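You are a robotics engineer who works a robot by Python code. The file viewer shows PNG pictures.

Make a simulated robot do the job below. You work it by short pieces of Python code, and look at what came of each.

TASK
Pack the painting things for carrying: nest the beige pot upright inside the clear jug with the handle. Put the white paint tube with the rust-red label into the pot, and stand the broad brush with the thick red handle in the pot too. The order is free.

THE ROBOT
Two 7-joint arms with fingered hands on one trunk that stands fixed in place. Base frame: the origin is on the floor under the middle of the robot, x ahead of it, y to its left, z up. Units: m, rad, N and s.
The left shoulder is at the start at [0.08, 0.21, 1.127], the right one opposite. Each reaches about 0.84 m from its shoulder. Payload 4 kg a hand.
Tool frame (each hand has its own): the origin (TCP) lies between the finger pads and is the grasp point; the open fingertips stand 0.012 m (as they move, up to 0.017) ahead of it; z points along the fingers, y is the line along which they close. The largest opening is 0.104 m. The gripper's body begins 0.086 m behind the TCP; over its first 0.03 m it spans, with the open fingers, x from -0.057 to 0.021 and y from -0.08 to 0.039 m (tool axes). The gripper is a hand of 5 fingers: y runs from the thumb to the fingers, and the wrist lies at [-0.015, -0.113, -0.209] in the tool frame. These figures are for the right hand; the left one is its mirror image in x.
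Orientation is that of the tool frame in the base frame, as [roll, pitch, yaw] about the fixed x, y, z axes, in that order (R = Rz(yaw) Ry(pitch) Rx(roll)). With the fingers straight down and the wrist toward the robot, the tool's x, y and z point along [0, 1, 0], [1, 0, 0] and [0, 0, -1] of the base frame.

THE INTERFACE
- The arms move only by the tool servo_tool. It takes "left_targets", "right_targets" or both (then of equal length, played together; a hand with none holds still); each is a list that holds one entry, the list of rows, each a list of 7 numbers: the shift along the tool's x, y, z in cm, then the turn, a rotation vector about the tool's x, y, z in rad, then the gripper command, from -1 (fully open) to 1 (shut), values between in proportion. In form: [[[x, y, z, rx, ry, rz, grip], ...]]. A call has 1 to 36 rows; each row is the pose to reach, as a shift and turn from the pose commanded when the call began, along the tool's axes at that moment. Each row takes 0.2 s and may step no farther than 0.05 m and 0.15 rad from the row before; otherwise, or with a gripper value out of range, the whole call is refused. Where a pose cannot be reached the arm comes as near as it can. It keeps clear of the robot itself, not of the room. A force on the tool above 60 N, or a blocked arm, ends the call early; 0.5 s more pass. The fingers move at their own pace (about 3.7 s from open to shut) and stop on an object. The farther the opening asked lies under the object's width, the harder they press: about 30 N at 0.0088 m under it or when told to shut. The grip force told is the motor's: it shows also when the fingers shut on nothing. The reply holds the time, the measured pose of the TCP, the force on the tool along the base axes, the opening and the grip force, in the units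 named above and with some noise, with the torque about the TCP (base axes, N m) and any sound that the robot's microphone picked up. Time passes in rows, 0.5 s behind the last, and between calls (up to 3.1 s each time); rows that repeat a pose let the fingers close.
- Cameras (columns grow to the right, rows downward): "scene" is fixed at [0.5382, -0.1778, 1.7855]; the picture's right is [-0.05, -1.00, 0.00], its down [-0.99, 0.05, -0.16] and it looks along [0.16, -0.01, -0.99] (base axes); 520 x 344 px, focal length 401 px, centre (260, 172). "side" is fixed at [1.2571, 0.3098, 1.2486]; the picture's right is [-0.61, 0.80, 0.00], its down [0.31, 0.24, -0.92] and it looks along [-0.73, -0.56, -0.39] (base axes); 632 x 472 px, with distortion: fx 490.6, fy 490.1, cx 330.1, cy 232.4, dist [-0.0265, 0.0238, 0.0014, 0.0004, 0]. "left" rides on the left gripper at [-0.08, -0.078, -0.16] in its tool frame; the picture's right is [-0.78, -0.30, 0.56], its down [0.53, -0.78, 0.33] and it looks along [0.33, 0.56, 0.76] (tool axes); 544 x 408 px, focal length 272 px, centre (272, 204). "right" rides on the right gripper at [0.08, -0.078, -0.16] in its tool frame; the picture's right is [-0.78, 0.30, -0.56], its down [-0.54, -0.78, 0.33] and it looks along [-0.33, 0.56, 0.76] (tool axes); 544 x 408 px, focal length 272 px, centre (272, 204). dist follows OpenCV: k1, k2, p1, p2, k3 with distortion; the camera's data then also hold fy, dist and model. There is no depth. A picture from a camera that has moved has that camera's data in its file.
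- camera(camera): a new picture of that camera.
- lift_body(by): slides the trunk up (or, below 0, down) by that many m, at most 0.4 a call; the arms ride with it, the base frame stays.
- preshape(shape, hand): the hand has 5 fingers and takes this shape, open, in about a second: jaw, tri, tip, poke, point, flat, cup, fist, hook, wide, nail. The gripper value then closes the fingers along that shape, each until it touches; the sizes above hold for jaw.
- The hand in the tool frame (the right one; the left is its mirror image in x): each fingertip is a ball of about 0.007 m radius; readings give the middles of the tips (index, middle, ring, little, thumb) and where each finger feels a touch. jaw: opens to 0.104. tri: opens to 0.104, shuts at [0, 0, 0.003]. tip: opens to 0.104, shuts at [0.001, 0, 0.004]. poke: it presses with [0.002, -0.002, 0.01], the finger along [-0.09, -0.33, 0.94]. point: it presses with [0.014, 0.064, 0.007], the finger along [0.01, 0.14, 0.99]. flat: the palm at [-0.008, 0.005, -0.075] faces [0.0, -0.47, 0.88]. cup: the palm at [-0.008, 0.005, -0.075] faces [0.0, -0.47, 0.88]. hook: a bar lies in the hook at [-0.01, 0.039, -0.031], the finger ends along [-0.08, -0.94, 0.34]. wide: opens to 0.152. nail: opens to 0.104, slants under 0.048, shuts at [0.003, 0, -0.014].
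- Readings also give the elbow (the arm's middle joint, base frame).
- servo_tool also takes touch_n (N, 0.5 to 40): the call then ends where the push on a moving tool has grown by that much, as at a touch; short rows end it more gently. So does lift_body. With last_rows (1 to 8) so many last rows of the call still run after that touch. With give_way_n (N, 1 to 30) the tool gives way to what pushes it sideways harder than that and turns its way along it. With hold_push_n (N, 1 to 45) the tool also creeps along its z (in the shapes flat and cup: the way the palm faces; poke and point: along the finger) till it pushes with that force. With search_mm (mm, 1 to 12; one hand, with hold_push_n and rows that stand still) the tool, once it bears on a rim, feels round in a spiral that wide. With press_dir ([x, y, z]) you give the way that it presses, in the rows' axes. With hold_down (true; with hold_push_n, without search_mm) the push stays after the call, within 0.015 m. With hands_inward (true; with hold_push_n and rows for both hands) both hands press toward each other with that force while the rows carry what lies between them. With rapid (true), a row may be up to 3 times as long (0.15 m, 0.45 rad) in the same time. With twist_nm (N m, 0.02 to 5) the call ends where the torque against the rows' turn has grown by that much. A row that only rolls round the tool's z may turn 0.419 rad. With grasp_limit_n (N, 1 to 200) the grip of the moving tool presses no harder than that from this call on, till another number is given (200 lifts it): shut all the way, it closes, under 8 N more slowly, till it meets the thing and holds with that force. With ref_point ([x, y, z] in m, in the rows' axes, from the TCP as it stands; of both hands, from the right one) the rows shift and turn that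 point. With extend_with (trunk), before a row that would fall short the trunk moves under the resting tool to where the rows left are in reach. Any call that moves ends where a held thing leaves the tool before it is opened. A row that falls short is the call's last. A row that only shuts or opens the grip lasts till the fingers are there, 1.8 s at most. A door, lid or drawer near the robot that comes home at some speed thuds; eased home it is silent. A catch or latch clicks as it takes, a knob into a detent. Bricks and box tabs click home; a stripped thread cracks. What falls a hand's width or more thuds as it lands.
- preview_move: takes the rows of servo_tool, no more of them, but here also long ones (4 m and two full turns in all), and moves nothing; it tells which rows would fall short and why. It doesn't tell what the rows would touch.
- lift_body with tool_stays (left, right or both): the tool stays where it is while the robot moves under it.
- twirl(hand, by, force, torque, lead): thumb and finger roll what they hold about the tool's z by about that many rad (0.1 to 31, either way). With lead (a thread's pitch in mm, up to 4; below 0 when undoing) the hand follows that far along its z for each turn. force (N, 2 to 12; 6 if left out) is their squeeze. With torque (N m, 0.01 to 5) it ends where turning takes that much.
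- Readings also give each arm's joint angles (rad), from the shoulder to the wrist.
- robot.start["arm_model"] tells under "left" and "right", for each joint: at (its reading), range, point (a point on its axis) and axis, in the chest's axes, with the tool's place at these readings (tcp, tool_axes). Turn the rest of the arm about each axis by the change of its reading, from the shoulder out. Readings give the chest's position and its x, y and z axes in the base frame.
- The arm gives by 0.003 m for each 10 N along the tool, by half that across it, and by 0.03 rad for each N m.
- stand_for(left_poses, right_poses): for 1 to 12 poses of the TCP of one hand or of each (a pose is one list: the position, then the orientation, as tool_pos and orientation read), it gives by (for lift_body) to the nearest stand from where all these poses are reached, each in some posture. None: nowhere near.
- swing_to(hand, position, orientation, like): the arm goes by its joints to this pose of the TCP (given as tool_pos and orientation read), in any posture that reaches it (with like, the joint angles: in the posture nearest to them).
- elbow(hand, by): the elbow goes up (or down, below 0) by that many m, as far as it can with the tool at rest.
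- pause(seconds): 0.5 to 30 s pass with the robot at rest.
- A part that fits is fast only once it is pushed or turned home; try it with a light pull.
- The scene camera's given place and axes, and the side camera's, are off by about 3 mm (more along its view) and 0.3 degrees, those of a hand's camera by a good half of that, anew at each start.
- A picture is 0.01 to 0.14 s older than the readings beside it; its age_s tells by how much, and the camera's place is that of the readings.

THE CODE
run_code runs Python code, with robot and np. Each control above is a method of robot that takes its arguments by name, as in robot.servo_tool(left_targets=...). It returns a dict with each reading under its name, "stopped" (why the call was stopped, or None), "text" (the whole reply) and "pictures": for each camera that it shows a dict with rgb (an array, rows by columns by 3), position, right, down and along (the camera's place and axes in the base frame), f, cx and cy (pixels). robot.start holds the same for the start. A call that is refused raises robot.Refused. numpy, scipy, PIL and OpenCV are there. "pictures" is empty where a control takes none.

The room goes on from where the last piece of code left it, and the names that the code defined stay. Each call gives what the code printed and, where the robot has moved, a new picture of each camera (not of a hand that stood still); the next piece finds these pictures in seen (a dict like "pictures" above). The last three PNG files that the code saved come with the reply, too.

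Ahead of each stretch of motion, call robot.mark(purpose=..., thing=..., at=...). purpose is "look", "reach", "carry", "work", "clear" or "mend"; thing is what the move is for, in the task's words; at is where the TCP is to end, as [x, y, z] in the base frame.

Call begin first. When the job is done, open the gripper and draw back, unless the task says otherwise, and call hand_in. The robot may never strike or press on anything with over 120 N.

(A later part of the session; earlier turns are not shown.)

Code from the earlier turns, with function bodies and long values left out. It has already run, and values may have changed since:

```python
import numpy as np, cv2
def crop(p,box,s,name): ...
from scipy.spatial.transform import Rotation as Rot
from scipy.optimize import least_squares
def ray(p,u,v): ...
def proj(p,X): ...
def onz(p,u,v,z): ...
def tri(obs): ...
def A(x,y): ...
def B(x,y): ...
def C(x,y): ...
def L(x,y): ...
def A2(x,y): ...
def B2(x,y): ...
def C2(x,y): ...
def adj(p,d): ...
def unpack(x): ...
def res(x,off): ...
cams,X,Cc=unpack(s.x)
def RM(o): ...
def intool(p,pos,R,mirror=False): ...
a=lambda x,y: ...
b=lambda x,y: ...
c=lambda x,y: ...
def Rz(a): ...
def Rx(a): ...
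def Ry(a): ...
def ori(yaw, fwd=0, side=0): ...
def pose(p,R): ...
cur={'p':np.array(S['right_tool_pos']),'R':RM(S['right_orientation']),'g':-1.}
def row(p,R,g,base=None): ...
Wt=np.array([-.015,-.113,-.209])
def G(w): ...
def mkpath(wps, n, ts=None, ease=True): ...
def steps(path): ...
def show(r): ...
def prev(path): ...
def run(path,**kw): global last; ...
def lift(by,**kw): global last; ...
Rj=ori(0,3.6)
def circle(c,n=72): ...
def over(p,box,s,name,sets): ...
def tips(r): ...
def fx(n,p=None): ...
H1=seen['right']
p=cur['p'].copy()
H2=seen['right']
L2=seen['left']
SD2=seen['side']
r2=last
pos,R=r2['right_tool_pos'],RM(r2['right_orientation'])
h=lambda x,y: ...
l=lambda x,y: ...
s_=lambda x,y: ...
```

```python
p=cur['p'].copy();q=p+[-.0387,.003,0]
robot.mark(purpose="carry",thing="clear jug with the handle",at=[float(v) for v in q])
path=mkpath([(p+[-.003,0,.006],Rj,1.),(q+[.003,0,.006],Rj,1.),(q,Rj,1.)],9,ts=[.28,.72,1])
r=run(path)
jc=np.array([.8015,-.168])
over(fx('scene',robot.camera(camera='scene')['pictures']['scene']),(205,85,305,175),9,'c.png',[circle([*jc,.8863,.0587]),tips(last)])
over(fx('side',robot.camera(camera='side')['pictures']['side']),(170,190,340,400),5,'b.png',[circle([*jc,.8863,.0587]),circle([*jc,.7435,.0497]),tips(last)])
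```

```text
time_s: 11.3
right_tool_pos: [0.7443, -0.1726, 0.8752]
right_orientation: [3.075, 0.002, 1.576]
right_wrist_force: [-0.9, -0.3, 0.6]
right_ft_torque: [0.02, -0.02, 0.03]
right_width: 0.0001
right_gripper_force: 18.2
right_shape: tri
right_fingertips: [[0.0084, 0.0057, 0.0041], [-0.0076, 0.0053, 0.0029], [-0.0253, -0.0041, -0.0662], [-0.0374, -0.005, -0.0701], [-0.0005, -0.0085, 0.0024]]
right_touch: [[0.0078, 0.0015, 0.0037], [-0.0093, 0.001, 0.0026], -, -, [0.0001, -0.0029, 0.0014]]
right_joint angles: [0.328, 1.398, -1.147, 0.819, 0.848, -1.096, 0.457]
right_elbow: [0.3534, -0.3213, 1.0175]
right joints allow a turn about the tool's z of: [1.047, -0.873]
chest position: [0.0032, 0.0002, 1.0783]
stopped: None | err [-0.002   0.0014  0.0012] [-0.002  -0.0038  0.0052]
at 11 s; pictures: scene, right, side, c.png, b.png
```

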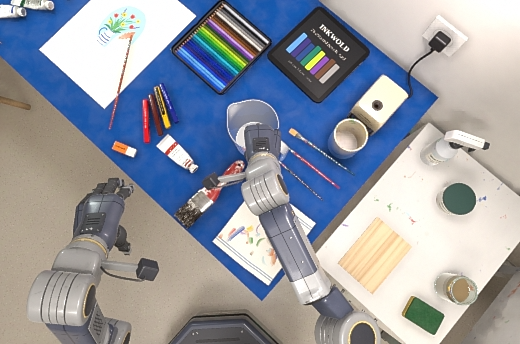

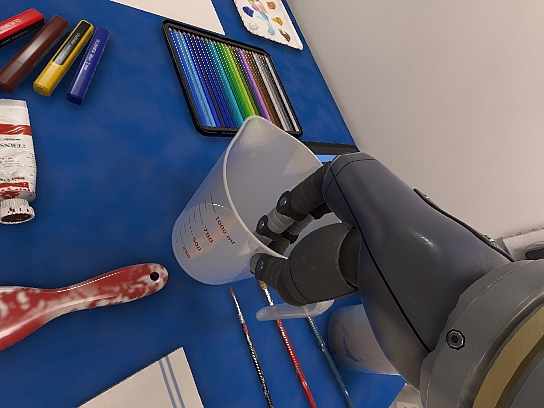

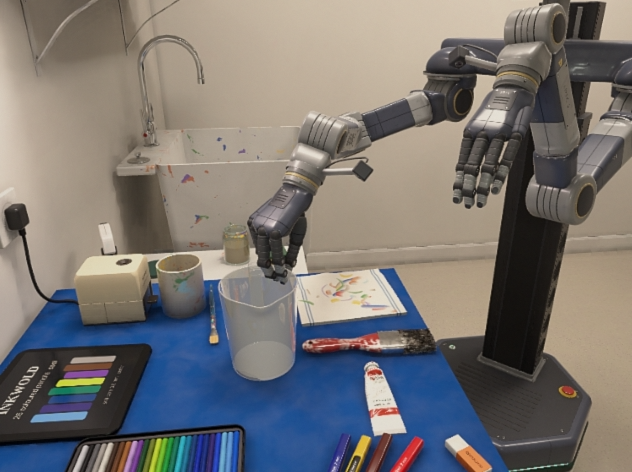

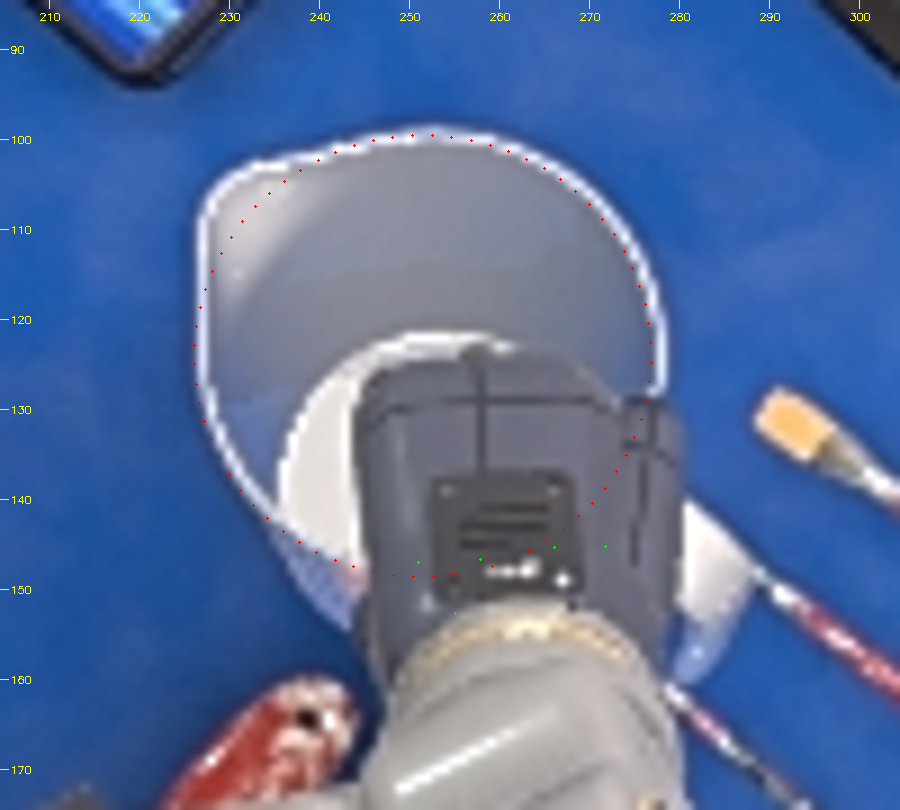

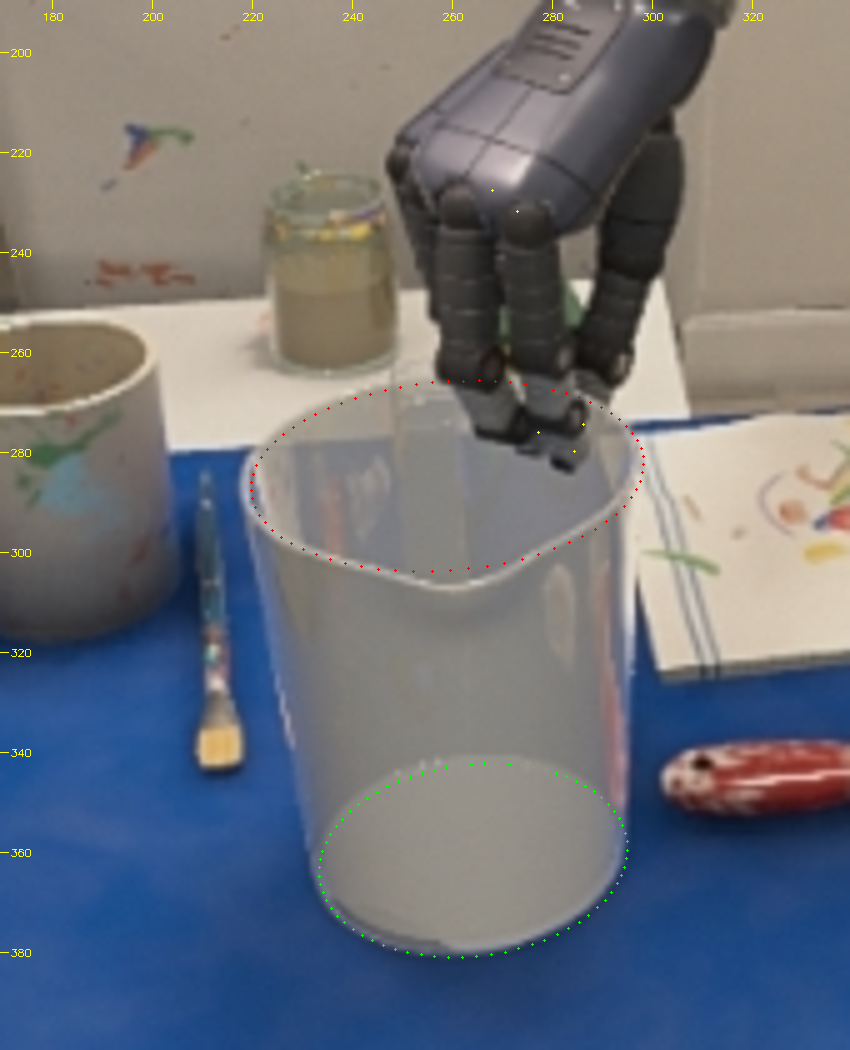

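```python
cur['p']=cur['p']+[-.0016,.002,.0012]
p=cur['p'].copy()
robot.mark(purpose="clear",thing="clear jug with the handle",at=[float(v) for v in p])
r=run([(p,Rj,G(.028))])
Rp=ori(-15,0,-5)
u=np.array([np.cos(np.radians(-15)),np.sin(np.radians(-15)),0])
gp=np.array([.7765,-.4055,.832])-.0375*u
robot.mark(purpose="reach",thing="beige pot",at=[float(v) for v in gp])
path=mkpath([(p+[0,-.003,.036],Rj,G(.028)),([.742,-.28,.925],ori(-7,2,-2),G(.028)),(gp+[0,.012,.06],Rp,G(.028)),(gp+[0,0,.028],Rp,G(.028))],14)
print(steps(path))
r=run(path)
```

```text
time_s: 12.8
right_tool_pos: [0.7445, -0.1723, 0.8752]
right_orientation: [3.077, 0.002, 1.576]
right_wrist_force: [-0.3, 0.2, 0.3]
right_mean force: [-0.4, 0.05, -0.05]
right_ft_torque: [-0.02, -0.01, 0.02]
right_width: 0.0291
right_gripper_force: 0.1
right_shape: tri
right_fingertips: [[0.0088, 0.0204, 0.004], [-0.0093, 0.0208, 0.0037], [-0.0254, -0.0082, -0.0563], [-0.0357, -0.0075, -0.0615], [0.0002, -0.0213, 0.0035]]
right_joint angles: [0.326, 1.398, -1.147, 0.817, 0.85, -1.096, 0.457]
right_elbow: [0.3534, -0.3213, 1.0175]
right joints allow a turn about the tool's z of: [1.047, -0.873]
chest position: [0.0034, 0.0003, 1.0783]
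stopped: None | err [-0.0002 -0.0003 -0.    ] [-0.002  -0.0018  0.0052]
(np.float64(0.03647681840856361), 0.05389901153230411)
time_s: 16.1
right_tool_pos: [0.7403, -0.3969, 0.8599]
right_orientation: [3.14, 0.087, 1.309]
right_wrist_force: [0.0, 0.8, -0.8]
right_ft_torque: [-0.02, 0.02, 0.03]
right_width: 0.029
right_gripper_force: 0.0
right_shape: tri
right_fingertips: [[0.0088, 0.0204, 0.004], [-0.0093, 0.0208, 0.0037], [-0.0254, -0.0069, -0.0562], [-0.0354, -0.0093, -0.0629], [0.0002, -0.0213, 0.0035]]
right_joint angles: [0.513, 1.438, -1.114, 0.539, 0.871, -1.066, 0.251]
right_elbow: [0.3301, -0.3687, 1.0255]
right joints allow a turn about the tool's z of: [0.698, -0.524]
chest position: [0.0048, -0.0001, 1.0767]
stopped: None | err [ 0.     -0.0011 -0.0001] [-0.0002 -0.0016  0.0001]
at 16 s; pictures: scene, right, side
```

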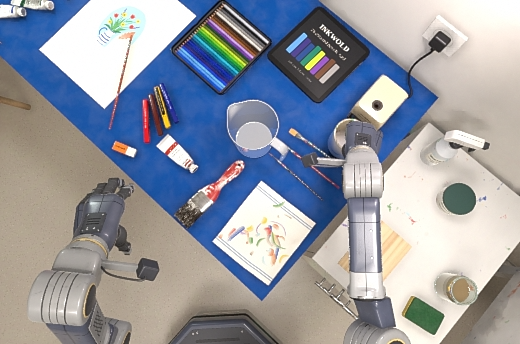

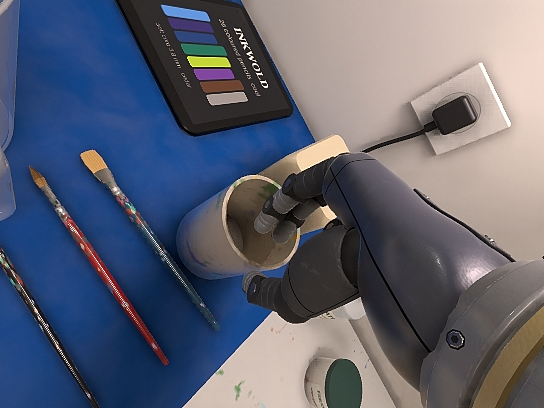

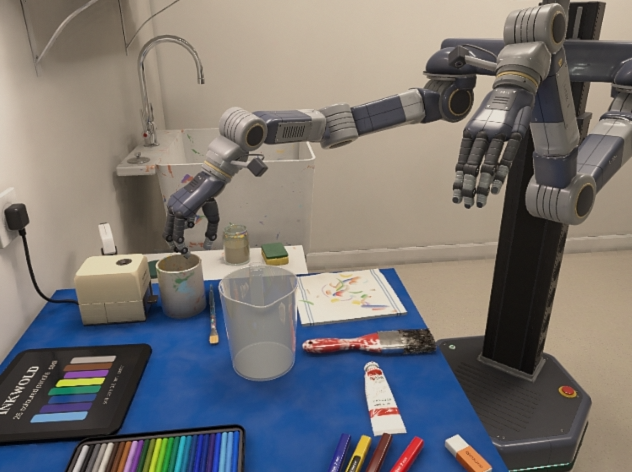

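```python
H3=seen['right'];r3=last;SD3=seen['side'];SC3=seen['scene']
jc=np.array([.8015,-.170])
sets=[circle(Cc[0]),circle(Cc[3]),circle([*jc,.8863,.0587]),circle([*jc,.7435,.0497]),tips(last)]
over(H3,(0,0,400,330),3,'a.png',sets)
over(fx('side'),(130,190,310,390),5,'b.png',sets)
over(fx('scene'),(205,85,305,175),9,'c.png',sets)
```

```text
at 16 s; pictures: a.png, b.png, c.png
```

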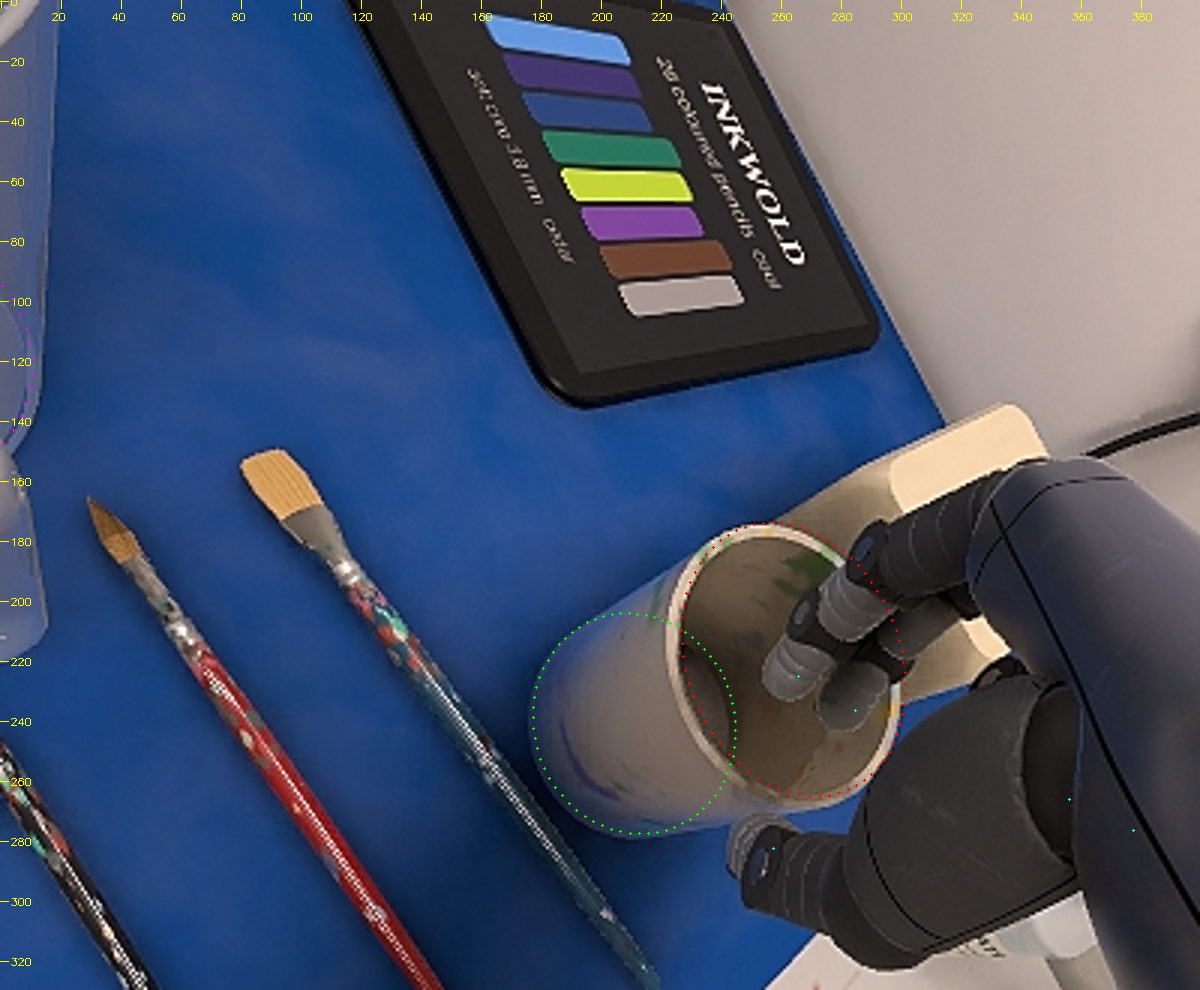

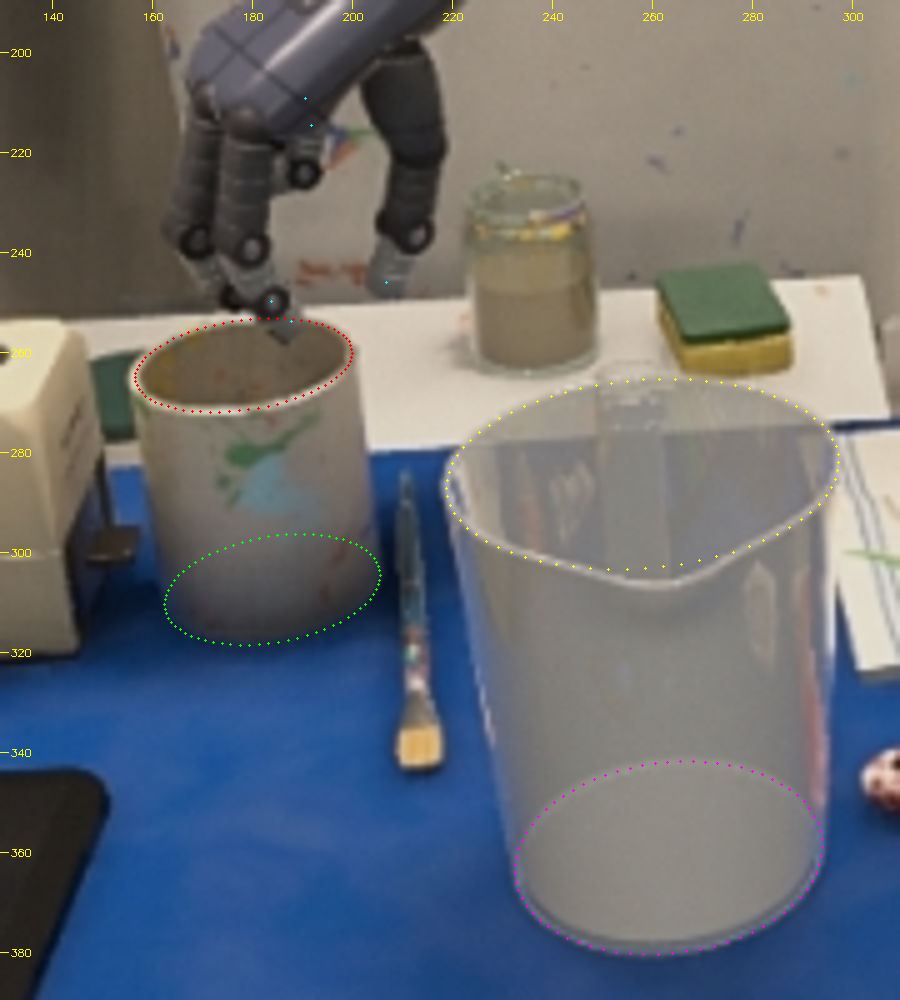

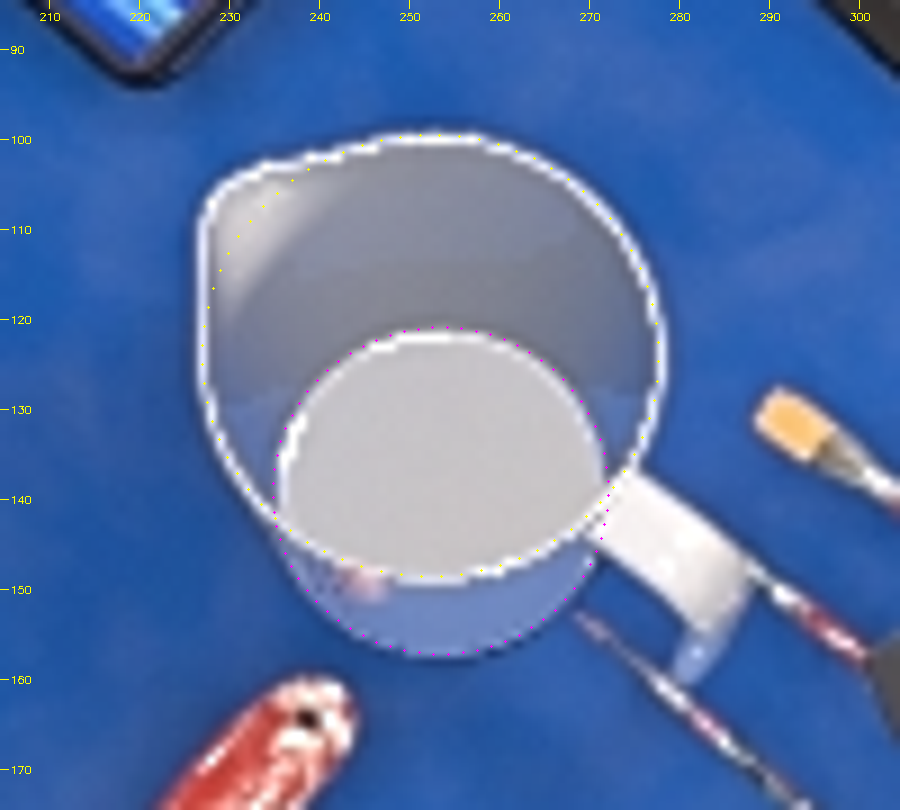

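```python
gp=gp+[0,.001,0]
path=mkpath([(gp,Rp,G(.022))],4)+[(gp,Rp,1.),(gp,Rp,1.)]
r=run(path,grasp_limit_n=28)
if r['right_gripper_force']>10:
    robot.mark(purpose="carry",thing="beige pot",at=[.776,-.17,.84])
    r=run(mkpath([(gp+[-.002,.003,.025],Rp,1.)],5))
over(fx('side',robot.camera(camera='side')['pictures']['side']),(130,190,250,330),7,'b.png',[circle(Cc[0]+[-.002,.003,.025,0]),circle(Cc[3]+[-.002,.003,.025,0]),tips(last)])
```

```text
time_s: 19.7
right_tool_pos: [0.7403, -0.3942, 0.8319]
right_orientation: [3.14, 0.087, 1.307]
right_wrist_force: [-1.4, 0.5, -0.4]
right_mean force: [-0.4, -0.25, -0.01]
right_ft_torque: [-0.04, 0.02, -0.02]
right_width: 0.0002
right_gripper_force: 26.4
right_shape: tri
right_fingertips: [[0.0094, 0.0051, 0.0038], [-0.0104, 0.0044, 0.0037], [-0.026, -0.0041, -0.0663], [-0.0368, -0.0054, -0.0699], [0.0011, -0.0083, 0.0016]]
right_touch: [[0.0108, 0.0023, 0.0032], [-0.0108, 0.0007, 0.0032], -, -, [0.0008, -0.0029, 0.0032]]
right_joint angles: [0.506, 1.393, -1.117, 0.529, 0.846, -1.021, 0.262]
right_elbow: [0.3288, -0.369, 1.0133]
right joints allow a turn about the tool's z of: [0.698, -0.524]
chest position: [0.0048, -0.0002, 1.0767]
stopped: None | err [ 0.      0.0006 -0.0001] [-0.0002 -0.0016 -0.0019]
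time_s: 21.1
right_tool_pos: [0.7389, -0.3911, 0.8569]
right_orientation: [3.141, 0.087, 1.309]
right_wrist_force: [0.1, 0.6, -2.7]
right_ft_torque: [-0.01, 0.07, 0.04]
right_width: 0.0003
right_gripper_force: 28.3
right_shape: tri
right_fingertips: [[0.0078, 0.0047, 0.0039], [-0.0073, 0.006, 0.0038], [-0.026, -0.0041, -0.0663], [-0.0368, -0.0054, -0.0699], [-0.0011, -0.0059, 0.0017]]
right_touch: [[0.0079, 0.0015, 0.0014], [-0.0091, 0.0027, 0.0033], -, -, [-0.0006, -0.0018, 0.0027]]
right_joint angles: [0.52, 1.44, -1.148, 0.562, 0.89, -1.068, 0.278]
right_elbow: [0.3276, -0.3706, 1.0302]
right joints allow a turn about the tool's z of: [0.698, -0.524]
chest position: [0.0052, -0.0003, 1.0764]
stopped: None | err [ 0.0006  0.0007 -0.0001] [ 0.0001 -0.0006  0.0001]
at 21 s; pictures: scene, right, side, b.png
```

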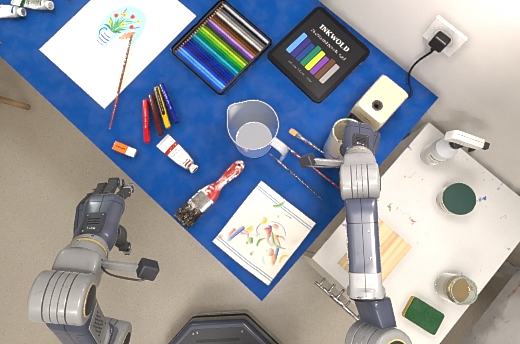

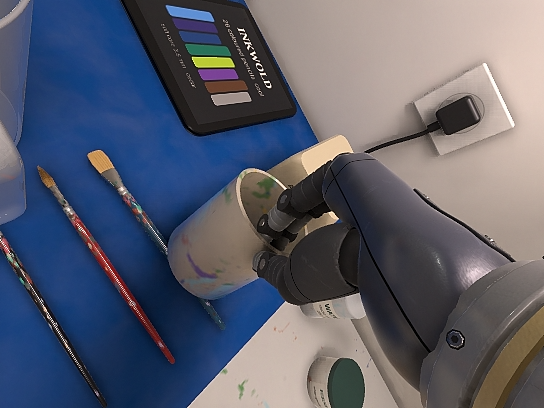

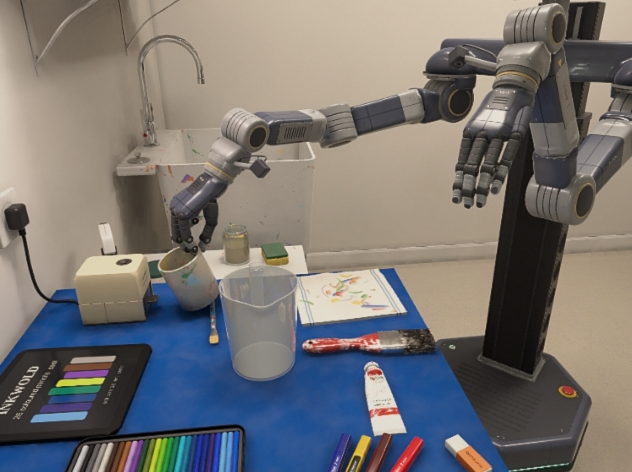

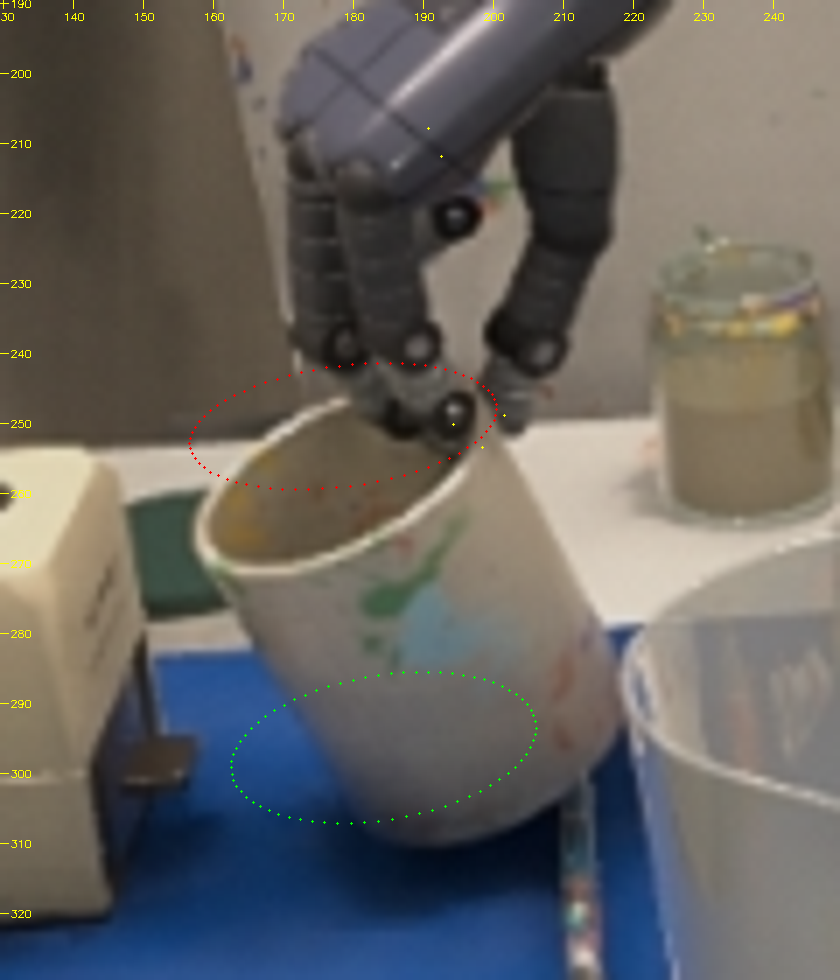

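```python
H4=seen['right'];r4=last;SD4=seen['side']
crop(H4,(155,155,315,310),7,'a.png')
crop(H3,(155,155,315,310),7,'b.png')
```

```text
at 21 s; pictures: a.png, b.png
```

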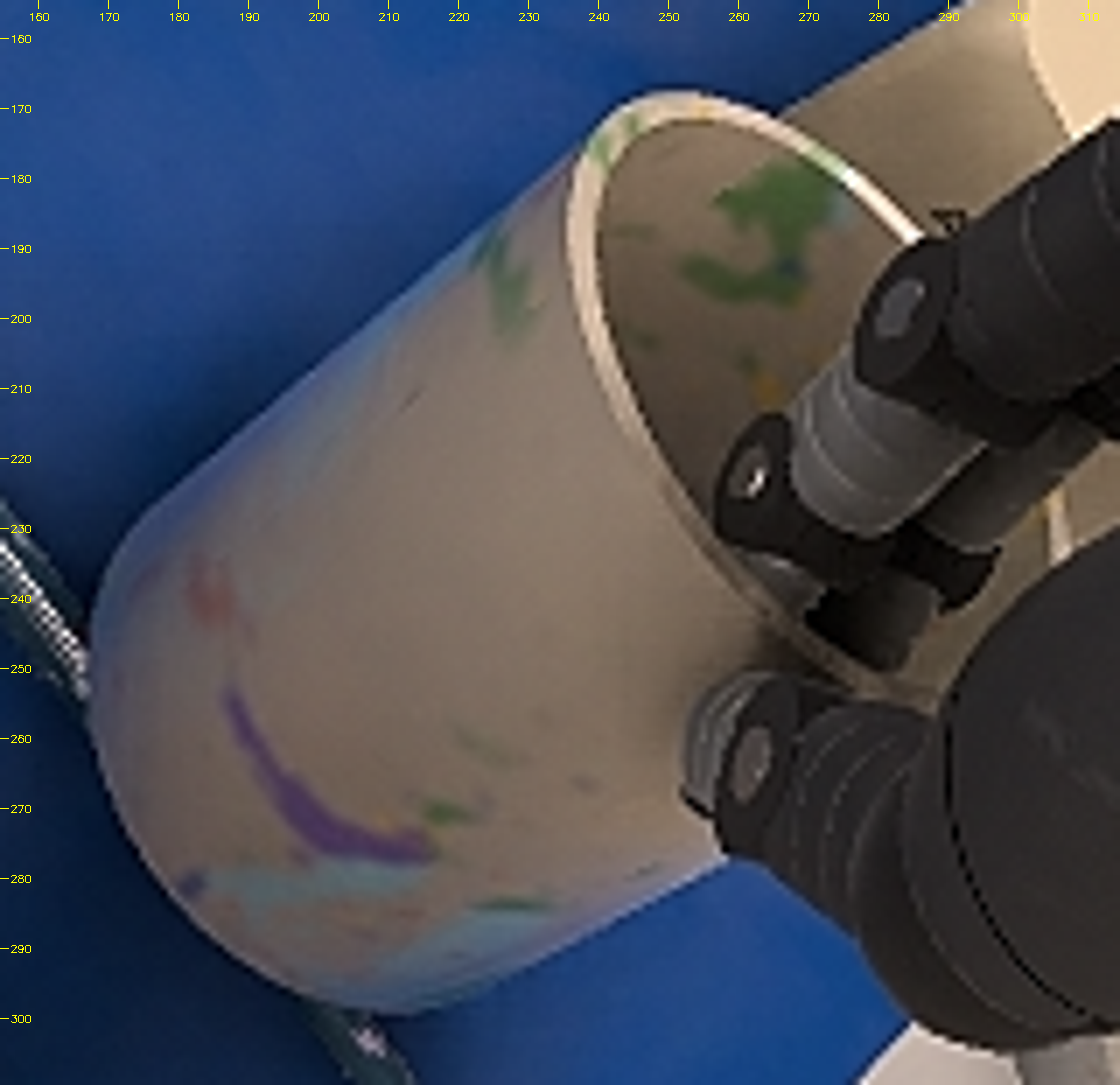

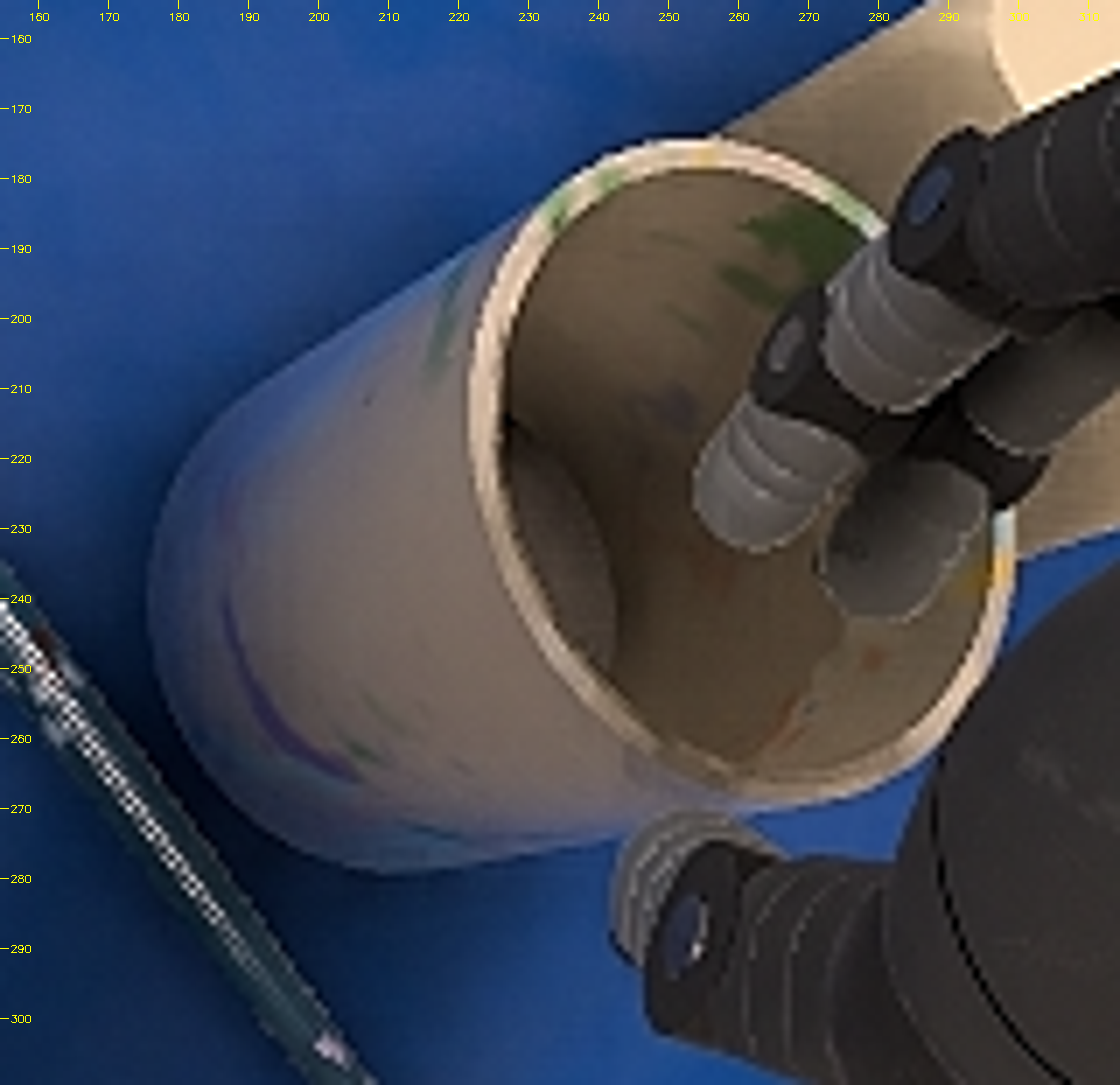

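```python
def hadj(p,d):
    M=np.c_[p['right'],p['down'],p['along']]
    return adj(p,np.r_[M@d[:3],M@d[3:]])
def px(L_,x0,y0,s):return np.array(L_,float)/s+[x0-.25,y0-.25]
def cdist(p,P,uv):
    Q=proj(p,P);A_=Q;B_=np.roll(Q,-1,0);out=[]
    for w in uv:
        t=np.clip(((w-A_)*(B_-A_)).sum(1)/((B_-A_)**2).sum(1),0,1);D=A_+t[:,None]*(B_-A_)-w
        i=np.argmin((D**2).sum(1));e=B_[i]-A_[i];out.append(np.linalg.norm(D[i])*np.sign(e[0]*D[i][1]-e[1]*D[i][0]))
    return out
h3rim=px([(485,400),(515,275),(590,185),(700,152),(800,175),(865,215),(1003,540),(980,650),(915,748),(800,785),(650,745),(545,640),(497,520)],155,155,7)
h3bot=px([(148,600),(175,470),(185,715),(270,825),(380,872)],155,155,7)
h1jug=px([(409,300),(430,400),(490,495),(570,555),(660,583),(828,400),(720,170),(420,225)],100,130,4)
h1jb=px([(253,480),(290,580),(410,642),(275,410)],100,130,4)
h1pot=px([(1005,940),(1025,850),(1075,816),(1020,1030),(1060,1098),(1175,1000),(1160,1080)],100,130,4)
def res2(x):
    d=x[:6];a,b=hadj(H3,d),hadj(H1,d);dp=np.r_[x[6:9],0];dj=np.r_[x[9:12],0]
    r=list(d[:3]/.0018)+list(d[3:]/.003)+list(x[6:12]/.001)
    r+=cdist(a,circle(Cc[0]+dp+[0,0,0,x[12]]),h3rim)+cdist(a,circle(Cc[3]+dp+[0,0,0,x[13]]),h3bot)+cdist(b,circle(Cc[1]+dj+[0,0,0,x[14]]),h1jug)+cdist(b,circle(Cc[2]+dj+[0,0,0,x[15]]),h1jb)+cdist(b,circle(Cc[0]+dp+[0,0,0,x[12]]),h1pot)
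    r+=list((proj(a,tips(r3)[:2])-px([(756,488),(880,558)],155,155,7)).ravel())
    return np.array(r)
s2=least_squares(res2,np.zeros(16),x_scale=.001);hd=s2.x[:6];print(s2.x,s2.cost)
HC=lambda p=None:hadj(p or seen['right'],hd)
RP,RPO,HP=Cc[0][3]+s2.x[12],Cc[3][3]+s2.x[13],.097
def potc(x,rad,h):
    R=Rot.from_rotvec([x[3],x[4],0]).as_matrix();return circle([0,0,-h,rad])@R.T+x[:3]
def fitpot(obs,r,x0):
    f=lambda x:np.concatenate([cdist(p,potc(x,RP,0) if k=='rim' else potc(x,RPO,HP),uv) for p,k,uv in obs])
    s=least_squares(f,x0,x_scale=[.001]*3+[.01]*2);x=s.x
    R=RM(r['right_orientation']);ax=Rot.from_rotvec([x[3],x[4],0]).apply([0,0,1])
    print('cost',s.cost,'rim c',x[:3],'axis',ax,'tilt',np.degrees(np.arccos(ax[2])),'bottom c',x[:3]-HP*ax,'lowest',potc(x,RPO,HP)[:,2].min())
    ct,at=R.T@(x[:3]-r['right_tool_pos']),R.T@ax;print('in tool',ct,at,np.degrees(np.arctan2(at[1],-at[2])))
    return x,ct,at
obs=[(HC(H4),'rim',px([(582,230),(603,145),(680,103),(770,130),(850,178),(910,232),(600,345),(660,475),(740,590),(850,675),(1058,530)],155,155,7)),
(HC(H4),'bot',px([(89,680),(110,570),(130,825),(230,955),(380,1015)],155,155,7)),
(fx('side',SD4),'rim',px([(202,535),(250,572),(340,553),(430,495),(250,455),(330,405)],130,190,7)),
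(fx('side',SD4),'bot',px([(430,846),(520,820),(600,760)],130,190,7))]
xp,ct,at=fitpot(obs,r4,np.r_[.775,-.40,.85,.1,.35])
```

```text
[ 0.0023 -0.0001 -0.0032 -0.0013  0.0023 -0.0013 -0.0017 -0.0009 -0.001  -0.0002  0.0002 -0.0002  0.0005 -0.0001  0.0003  0.0008] 11.427927475496702
cost 1.9374614134182906 rim c [ 0.7774 -0.4014  0.8527] axis [ 0.2987 -0.1117  0.9478] tilt 18.594954303008183 bottom c [ 0.7484 -0.3905  0.7608] lowest 0.7479417923093377
in tool [0.0004 0.0398 0.0042] [-0.1129  0.318  -0.9414] 18.66317391149427
at 21 s; pictures: none, as the robot has not moved
```

```python
def wd(p,R):
    return np.linalg.norm(np.array(p)+R@Wt-np.array([.08,-.21,last['chest position'][2]]))
Rh=ori(0,13,-6)
ph=np.array([*jc,.912])-Rh@(ct-HP*at)
print(ph,wd(ph,Rh))
p=cur['p'].copy()
path=mkpath([(p+[-.003,.008,.07],ori(-13,3,-5),1.),([.745,-.32,.995],ori(-9,9,-6),1.),(ph,Rh,1.)],18)
print(steps(path),max(wd(a,b) for a,b,_ in path))
for a,b,_ in path[5:]:
    c=a+b@(ct-HP*at);print(c,np.hypot(*(c[:2]-jc)).round(3))
r=run(path)
def potsets(r):
    R=RM(r['right_orientation']);c=np.array(r['right_tool_pos'])+R@ct;ax=R@at
    v=np.cross([0,0,1],ax);v=v/np.linalg.norm(v)*np.arccos(ax[2]);x=np.r_[c,v[:2]]
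    return x,[potc(x,RP,0),potc(x,RPO,HP),circle([*jc,.8863,.0587]),circle([*jc,.7435,.0497])]
x5,sets=potsets(r)
H5=robot.camera(camera='right')['pictures']['right'];SD5=robot.camera(camera='side')['pictures']['side'];r5=r
over(HC(H5),(155,155,315,330),6,'a.png',sets)
over(fx('side',SD5),(190,150,330,320),6,'b.png',sets)
```

```text
[ 0.7711 -0.1713  1.0037] 0.5462089282230446
(np.float64(0.0252424022069027), 0.032660076079312) 0.5685197823654699
[ 0.7504 -0.3822  0.8384] 0.218
[ 0.7538 -0.3728  0.8581] 0.208
[ 0.7588 -0.3577  0.8782] 0.193
[ 0.7644 -0.3393  0.8943] 0.173
[ 0.7694 -0.3201  0.9018] 0.154
[ 0.7742 -0.3     0.9048] 0.133
[ 0.7792 -0.2782  0.9072] 0.111
[ 0.7842 -0.2558  0.909 ] 0.087
[ 0.7889 -0.2336  0.9104] 0.065
[ 0.7932 -0.2128  0.9112] 0.044
[ 0.7968 -0.1946  0.9117] 0.025
[ 0.7996 -0.18    0.9119] 0.01
[ 0.8015 -0.17    0.912 ] 0.0
time_s: 25.7
right_tool_pos: [0.7698, -0.1712, 1.0028]
right_orientation: [2.917, 0.105, 1.548]
right_wrist_force: [-0.5, -0.4, -1.9]
right_ft_torque: [-0.03, 0.07, 0.03]
right_width: 0.0003
right_gripper_force: 28.1
right_shape: tri
right_fingertips: [[0.0067, 0.0046, 0.004], [-0.0093, 0.0058, 0.0037], [-0.026, -0.0041, -0.0663], [-0.0368, -0.0054, -0.0699], [-0.0012, -0.0071, 0.0016]]
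right_touch: [[0.0084, 0.002, 0.0026], [-0.0106, 0.0024, 0.0027], -, -, [-0.0014, -0.002, 0.0036]]
right_joint angles: [0.267, 1.613, -1.133, 0.773, 0.801, -1.154, 0.461]
right_elbow: [0.366, -0.3095, 1.0791]
right joints allow a turn about the tool's z of: [0.873, -0.873]
chest position: [0.0047, -0.0013, 1.077]
stopped: None | err [-0.0013  0.0001 -0.0009] [-0.0029  0.0036  0.0005]
at 26 s; pictures: scene, right, side, a.png, b.png
```

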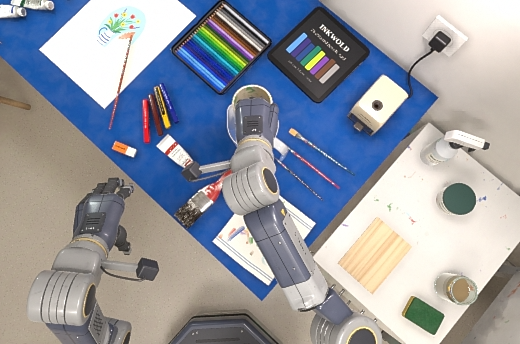

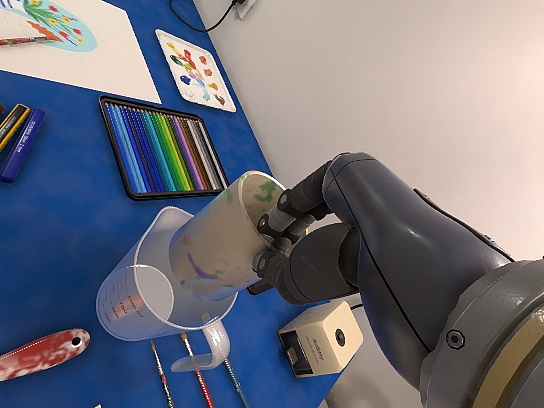

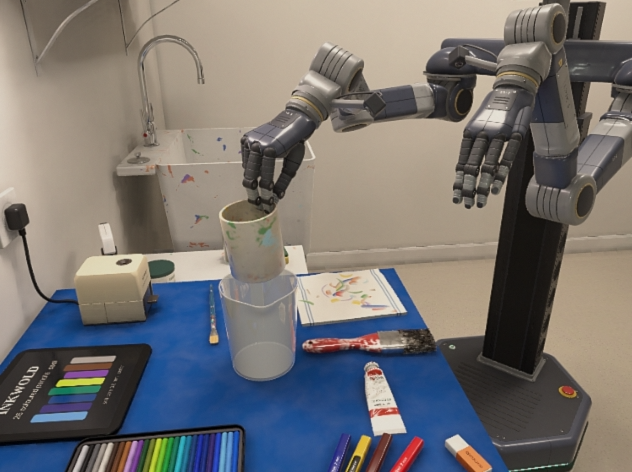

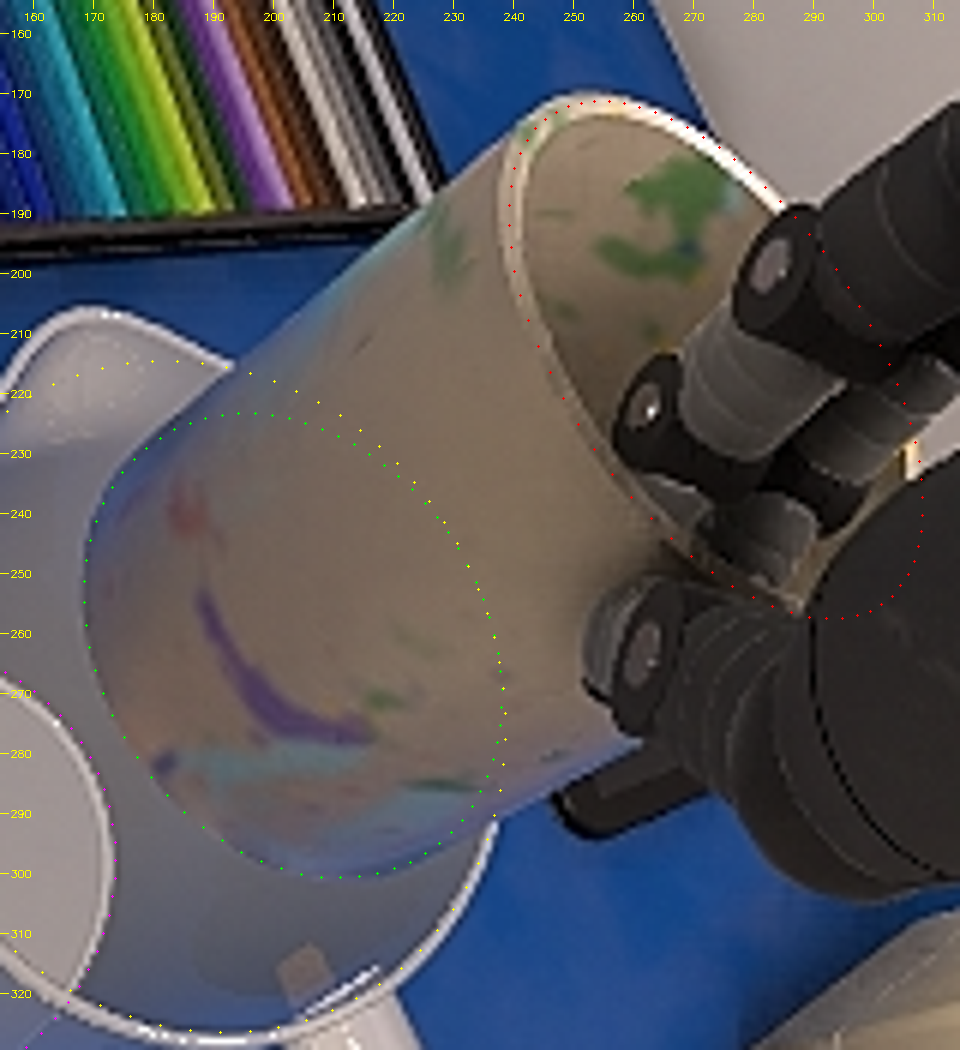

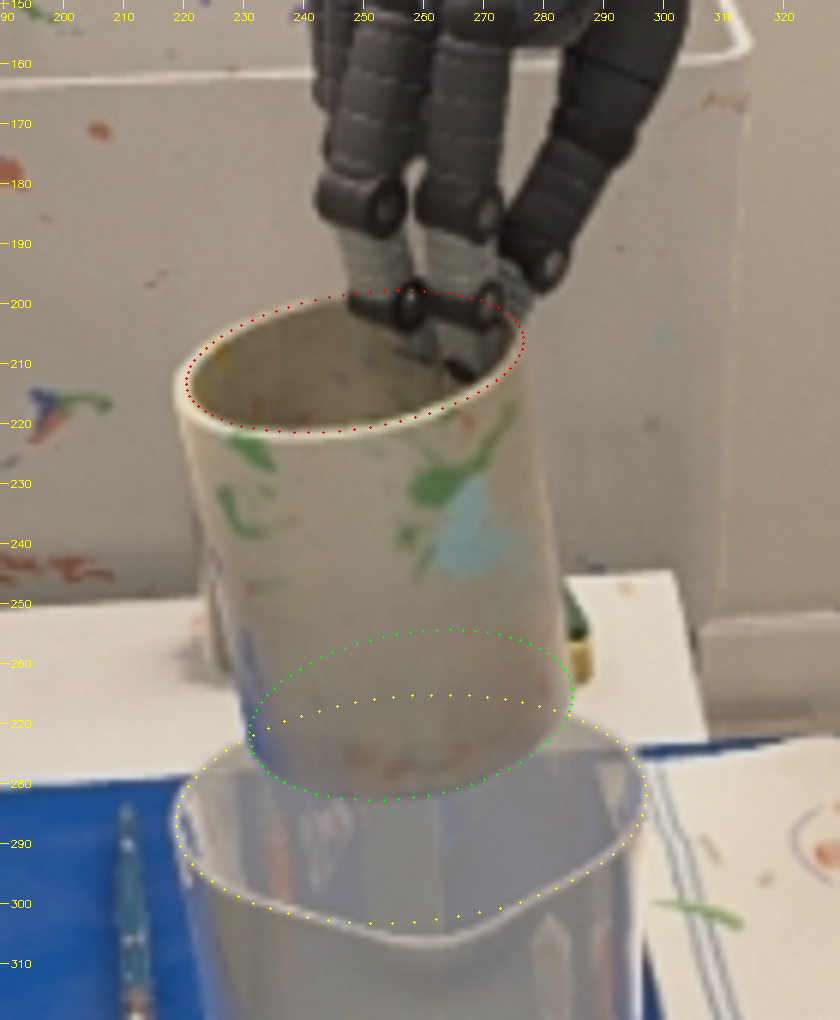

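```python
def chain(nodes,n=8):
    out=[]
    for a,b in zip(nodes,nodes[1:]):
        out+=list(np.linspace(a,b,n))
    return out
def hand(w=0.):
    # spheres (x,y,z,r) of the right hand in shape tri at opening w
    k=w/.104;f=lambda a,b:np.array(a)*(1-k)+np.array(b)*k
    return {'thumb':np.array(chain([f([0,-.0075,.002,.0075],[0,-.059,.002,.0075]),f([0,-.017,-.018,.009],[0,-.051,-.019,.009]),f([0,-.028,-.048,.0115],[0,-.042,-.049,.0115]),f([0,-.031,-.07,.014],[0,-.035,-.07,.014]),[0,-.032,-.1,.016]])),
    'index':np.array(chain([f([.0085,.006,.004,.007],[.009,.058,.003,.007]),f([.009,.011,-.012,.008],[.01,.053,-.013,.008]),f([.01,.02,-.035,.009],[.011,.045,-.038,.009]),[.013,.03,-.083,.0105]])),
    'middle':np.array(chain([f([-.009,.006,.004,.007],[-.009,.059,.004,.007]),f([-.009,.019,-.008,.008],[-.009,.064,-.013,.008]),f([-.01,.034,-.036,.009],[-.01,.062,-.044,.009]),[-.01,.033,-.084,.0105]])),
    'ring':np.array(chain([f([-.026,-.006,-.063,.007],[-.026,-.007,-.05,.007]),f([-.027,-.005,-.048,.008],[-.027,.002,-.036,.008]),f([-.031,.024,-.037,.009],[-.031,.033,-.038,.009]),[-.032,.032,-.086,.0105]])),
    'little':np.array(chain([f([-.036,-.007,-.068,.007],[-.036,-.009,-.055,.007]),f([-.038,-.007,-.053,.0075],[-.038,-.002,-.042,.0075]),f([-.043,.013,-.045,.0085],[-.044,.021,-.045,.0085]),[-.048,.022,-.089,.01]])),
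    'palm':np.array(chain([[.005,.015,-.092,.02],[-.04,.012,-.095,.02]])+chain([[0,-.02,-.115,.024],[-.035,-.02,-.115,.024]])+chain([[-.015,-.055,-.14,.04],[-.015,-.113,-.209,.05]])),
    'cam':np.array([[.085,-.085,-.17,.028]])}
ZT,ZJ=.7435,.8863
def segd(P,c,r0,z0,r1,z1):
    q=np.c_[np.hypot(P[:,0]-c[0],P[:,1]-c[1]),P[:,2]];a=np.array([r0,z0]);e=np.array([r1,z1])-a
    t=np.clip((q-a)@e/(e@e),0,1);return np.linalg.norm(q-a-t[:,None]*e,axis=1)
def jugclear(p,R,w=0.):
    return {k:float((segd(s[:,:3]@R.T+p,jc,.0492,ZT,.0588,ZJ)-s[:,3]-.0011).min().round(4)) for k,s in hand(w).items()}
rin=lambda z:.0481+(z-ZT)/(ZJ-ZT)*.0096
def potclear(p,R):
    x,_=potsets({'right_tool_pos':p,'right_orientation':Rot.from_matrix(R).as_euler('xyz')})
    o=[]
    for h in(0,HP):
        P=potc(x,.0408,h);o.append((rin(P[:,2])-np.hypot(*(P[:,:2]-jc).T)).min())
    return np.array(o+[P[:,2].min()-ZT-.003])
for fwd,x,z in[(10,.774,.92),(8,.775,.89),(6,.775,.875),(6,.775,.865),(5,.775,.86),(5,.775,.855),(3,.775,.852),(0,.775,.85),(0,.775,.845),(-3,.775,.845),(-3,.775,.84)]:
    R=ori(0,fwd,-6);p=np.array([x,-.1705,z]);j=jugclear(p,R)
    print(fwd,x,z,'pot top,bot,floor',potclear(p,R),'thumb',j['thumb'],'little',j['little'],'wd',wd(p,R).round(4))
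```

```text
10 0.774 0.92 pot top,bot,floor [0.0069 0.0115 0.0743] thumb 0.0303 little 0.076 wd 0.5491
8 0.775 0.89 pot top,bot,floor [0.0039 0.0077 0.042 ] thumb 0.0118 little 0.0467 wd 0.5559
6 0.775 0.875 pot top,bot,floor [0.003  0.0038 0.0249] thumb 0.004 little 0.0326 wd 0.5627
6 0.775 0.865 pot top,bot,floor [0.0023 0.0031 0.0149] thumb -0.001 little 0.0235 wd 0.5629
5 0.775 0.86 pot top,bot,floor [0.002  0.0013 0.0089] thumb -0.0029 little 0.0193 wd 0.5664
5 0.775 0.855 pot top,bot,floor [0.0017 0.001  0.0039] thumb -0.0054 little 0.0154 wd 0.5666
3 0.775 0.852 pot top,bot,floor [ 0.0017 -0.0021 -0.001 ] thumb -0.0055 little 0.0135 wd 0.5735
0 0.775 0.85 pot top,bot,floor [ 0.0021 -0.0065 -0.0056] thumb -0.004 little 0.0125 wd 0.5841
0 0.775 0.845 pot top,bot,floor [ 0.0018 -0.0069 -0.0106] thumb -0.0061 little 0.01 wd 0.5843
-3 0.775 0.845 pot top,bot,floor [ 0.0025 -0.0111 -0.013 ] thumb -0.0035 little 0.0105 wd 0.5952
-3 0.775 0.84 pot top,bot,floor [ 0.0021 -0.0114 -0.018 ] thumb -0.0054 little 0.009 wd 0.5953
at 26 s; pictures: none, as the robot has not moved
```

```python
path=mkpath([([.774,-.1705,.92],ori(0,10,-6),1.),([.7757,-.1705,.872],ori(0,5.5,-6),1.)],12)
r=run(path)
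x5,sets=potsets(r)
over(HC(robot.camera(camera='right')['pictures']['right']),(150,130,330,330),5,'a.png',sets)
over(fx('side',robot.camera(camera='side')['pictures']['side']),(195,215,335,390),6,'b.png',sets)
```

```text
time_s: 28.5
right_tool_pos: [0.7757, -0.1709, 0.8727]
right_orientation: [3.048, 0.104, 1.56]
right_wrist_force: [0.6, -0.6, -2.2]
right_ft_torque: [0.0, 0.09, -0.01]
right_width: 0.0003
right_gripper_force: 27.7
right_shape: tri
right_fingertips: [[0.0067, 0.0046, 0.004], [-0.0087, 0.0051, 0.0029], [-0.026, -0.0041, -0.0663], [-0.0368, -0.0054, -0.0699], [-0.0004, -0.0067, 0.0022]]
right_touch: [[0.0078, 0.0022, 0.0017], [-0.0114, 0.001, 0.0018], -, -, [-0.0008, -0.003, 0.0041]]
right_joint angles: [0.195, 1.44, -1.176, 0.609, 0.787, -1.026, 0.421]
right_elbow: [0.3662, -0.2852, 1.0309]
right joints allow a turn about the tool's z of: [0.698, -0.698]
chest position: [0.0042, 0.0003, 1.0772]
stopped: None | err [ 0.     -0.0004  0.0007] [ 0.0003  0.0029 -0.001 ]
at 29 s; pictures: scene, right, side, a.png, b.png
```

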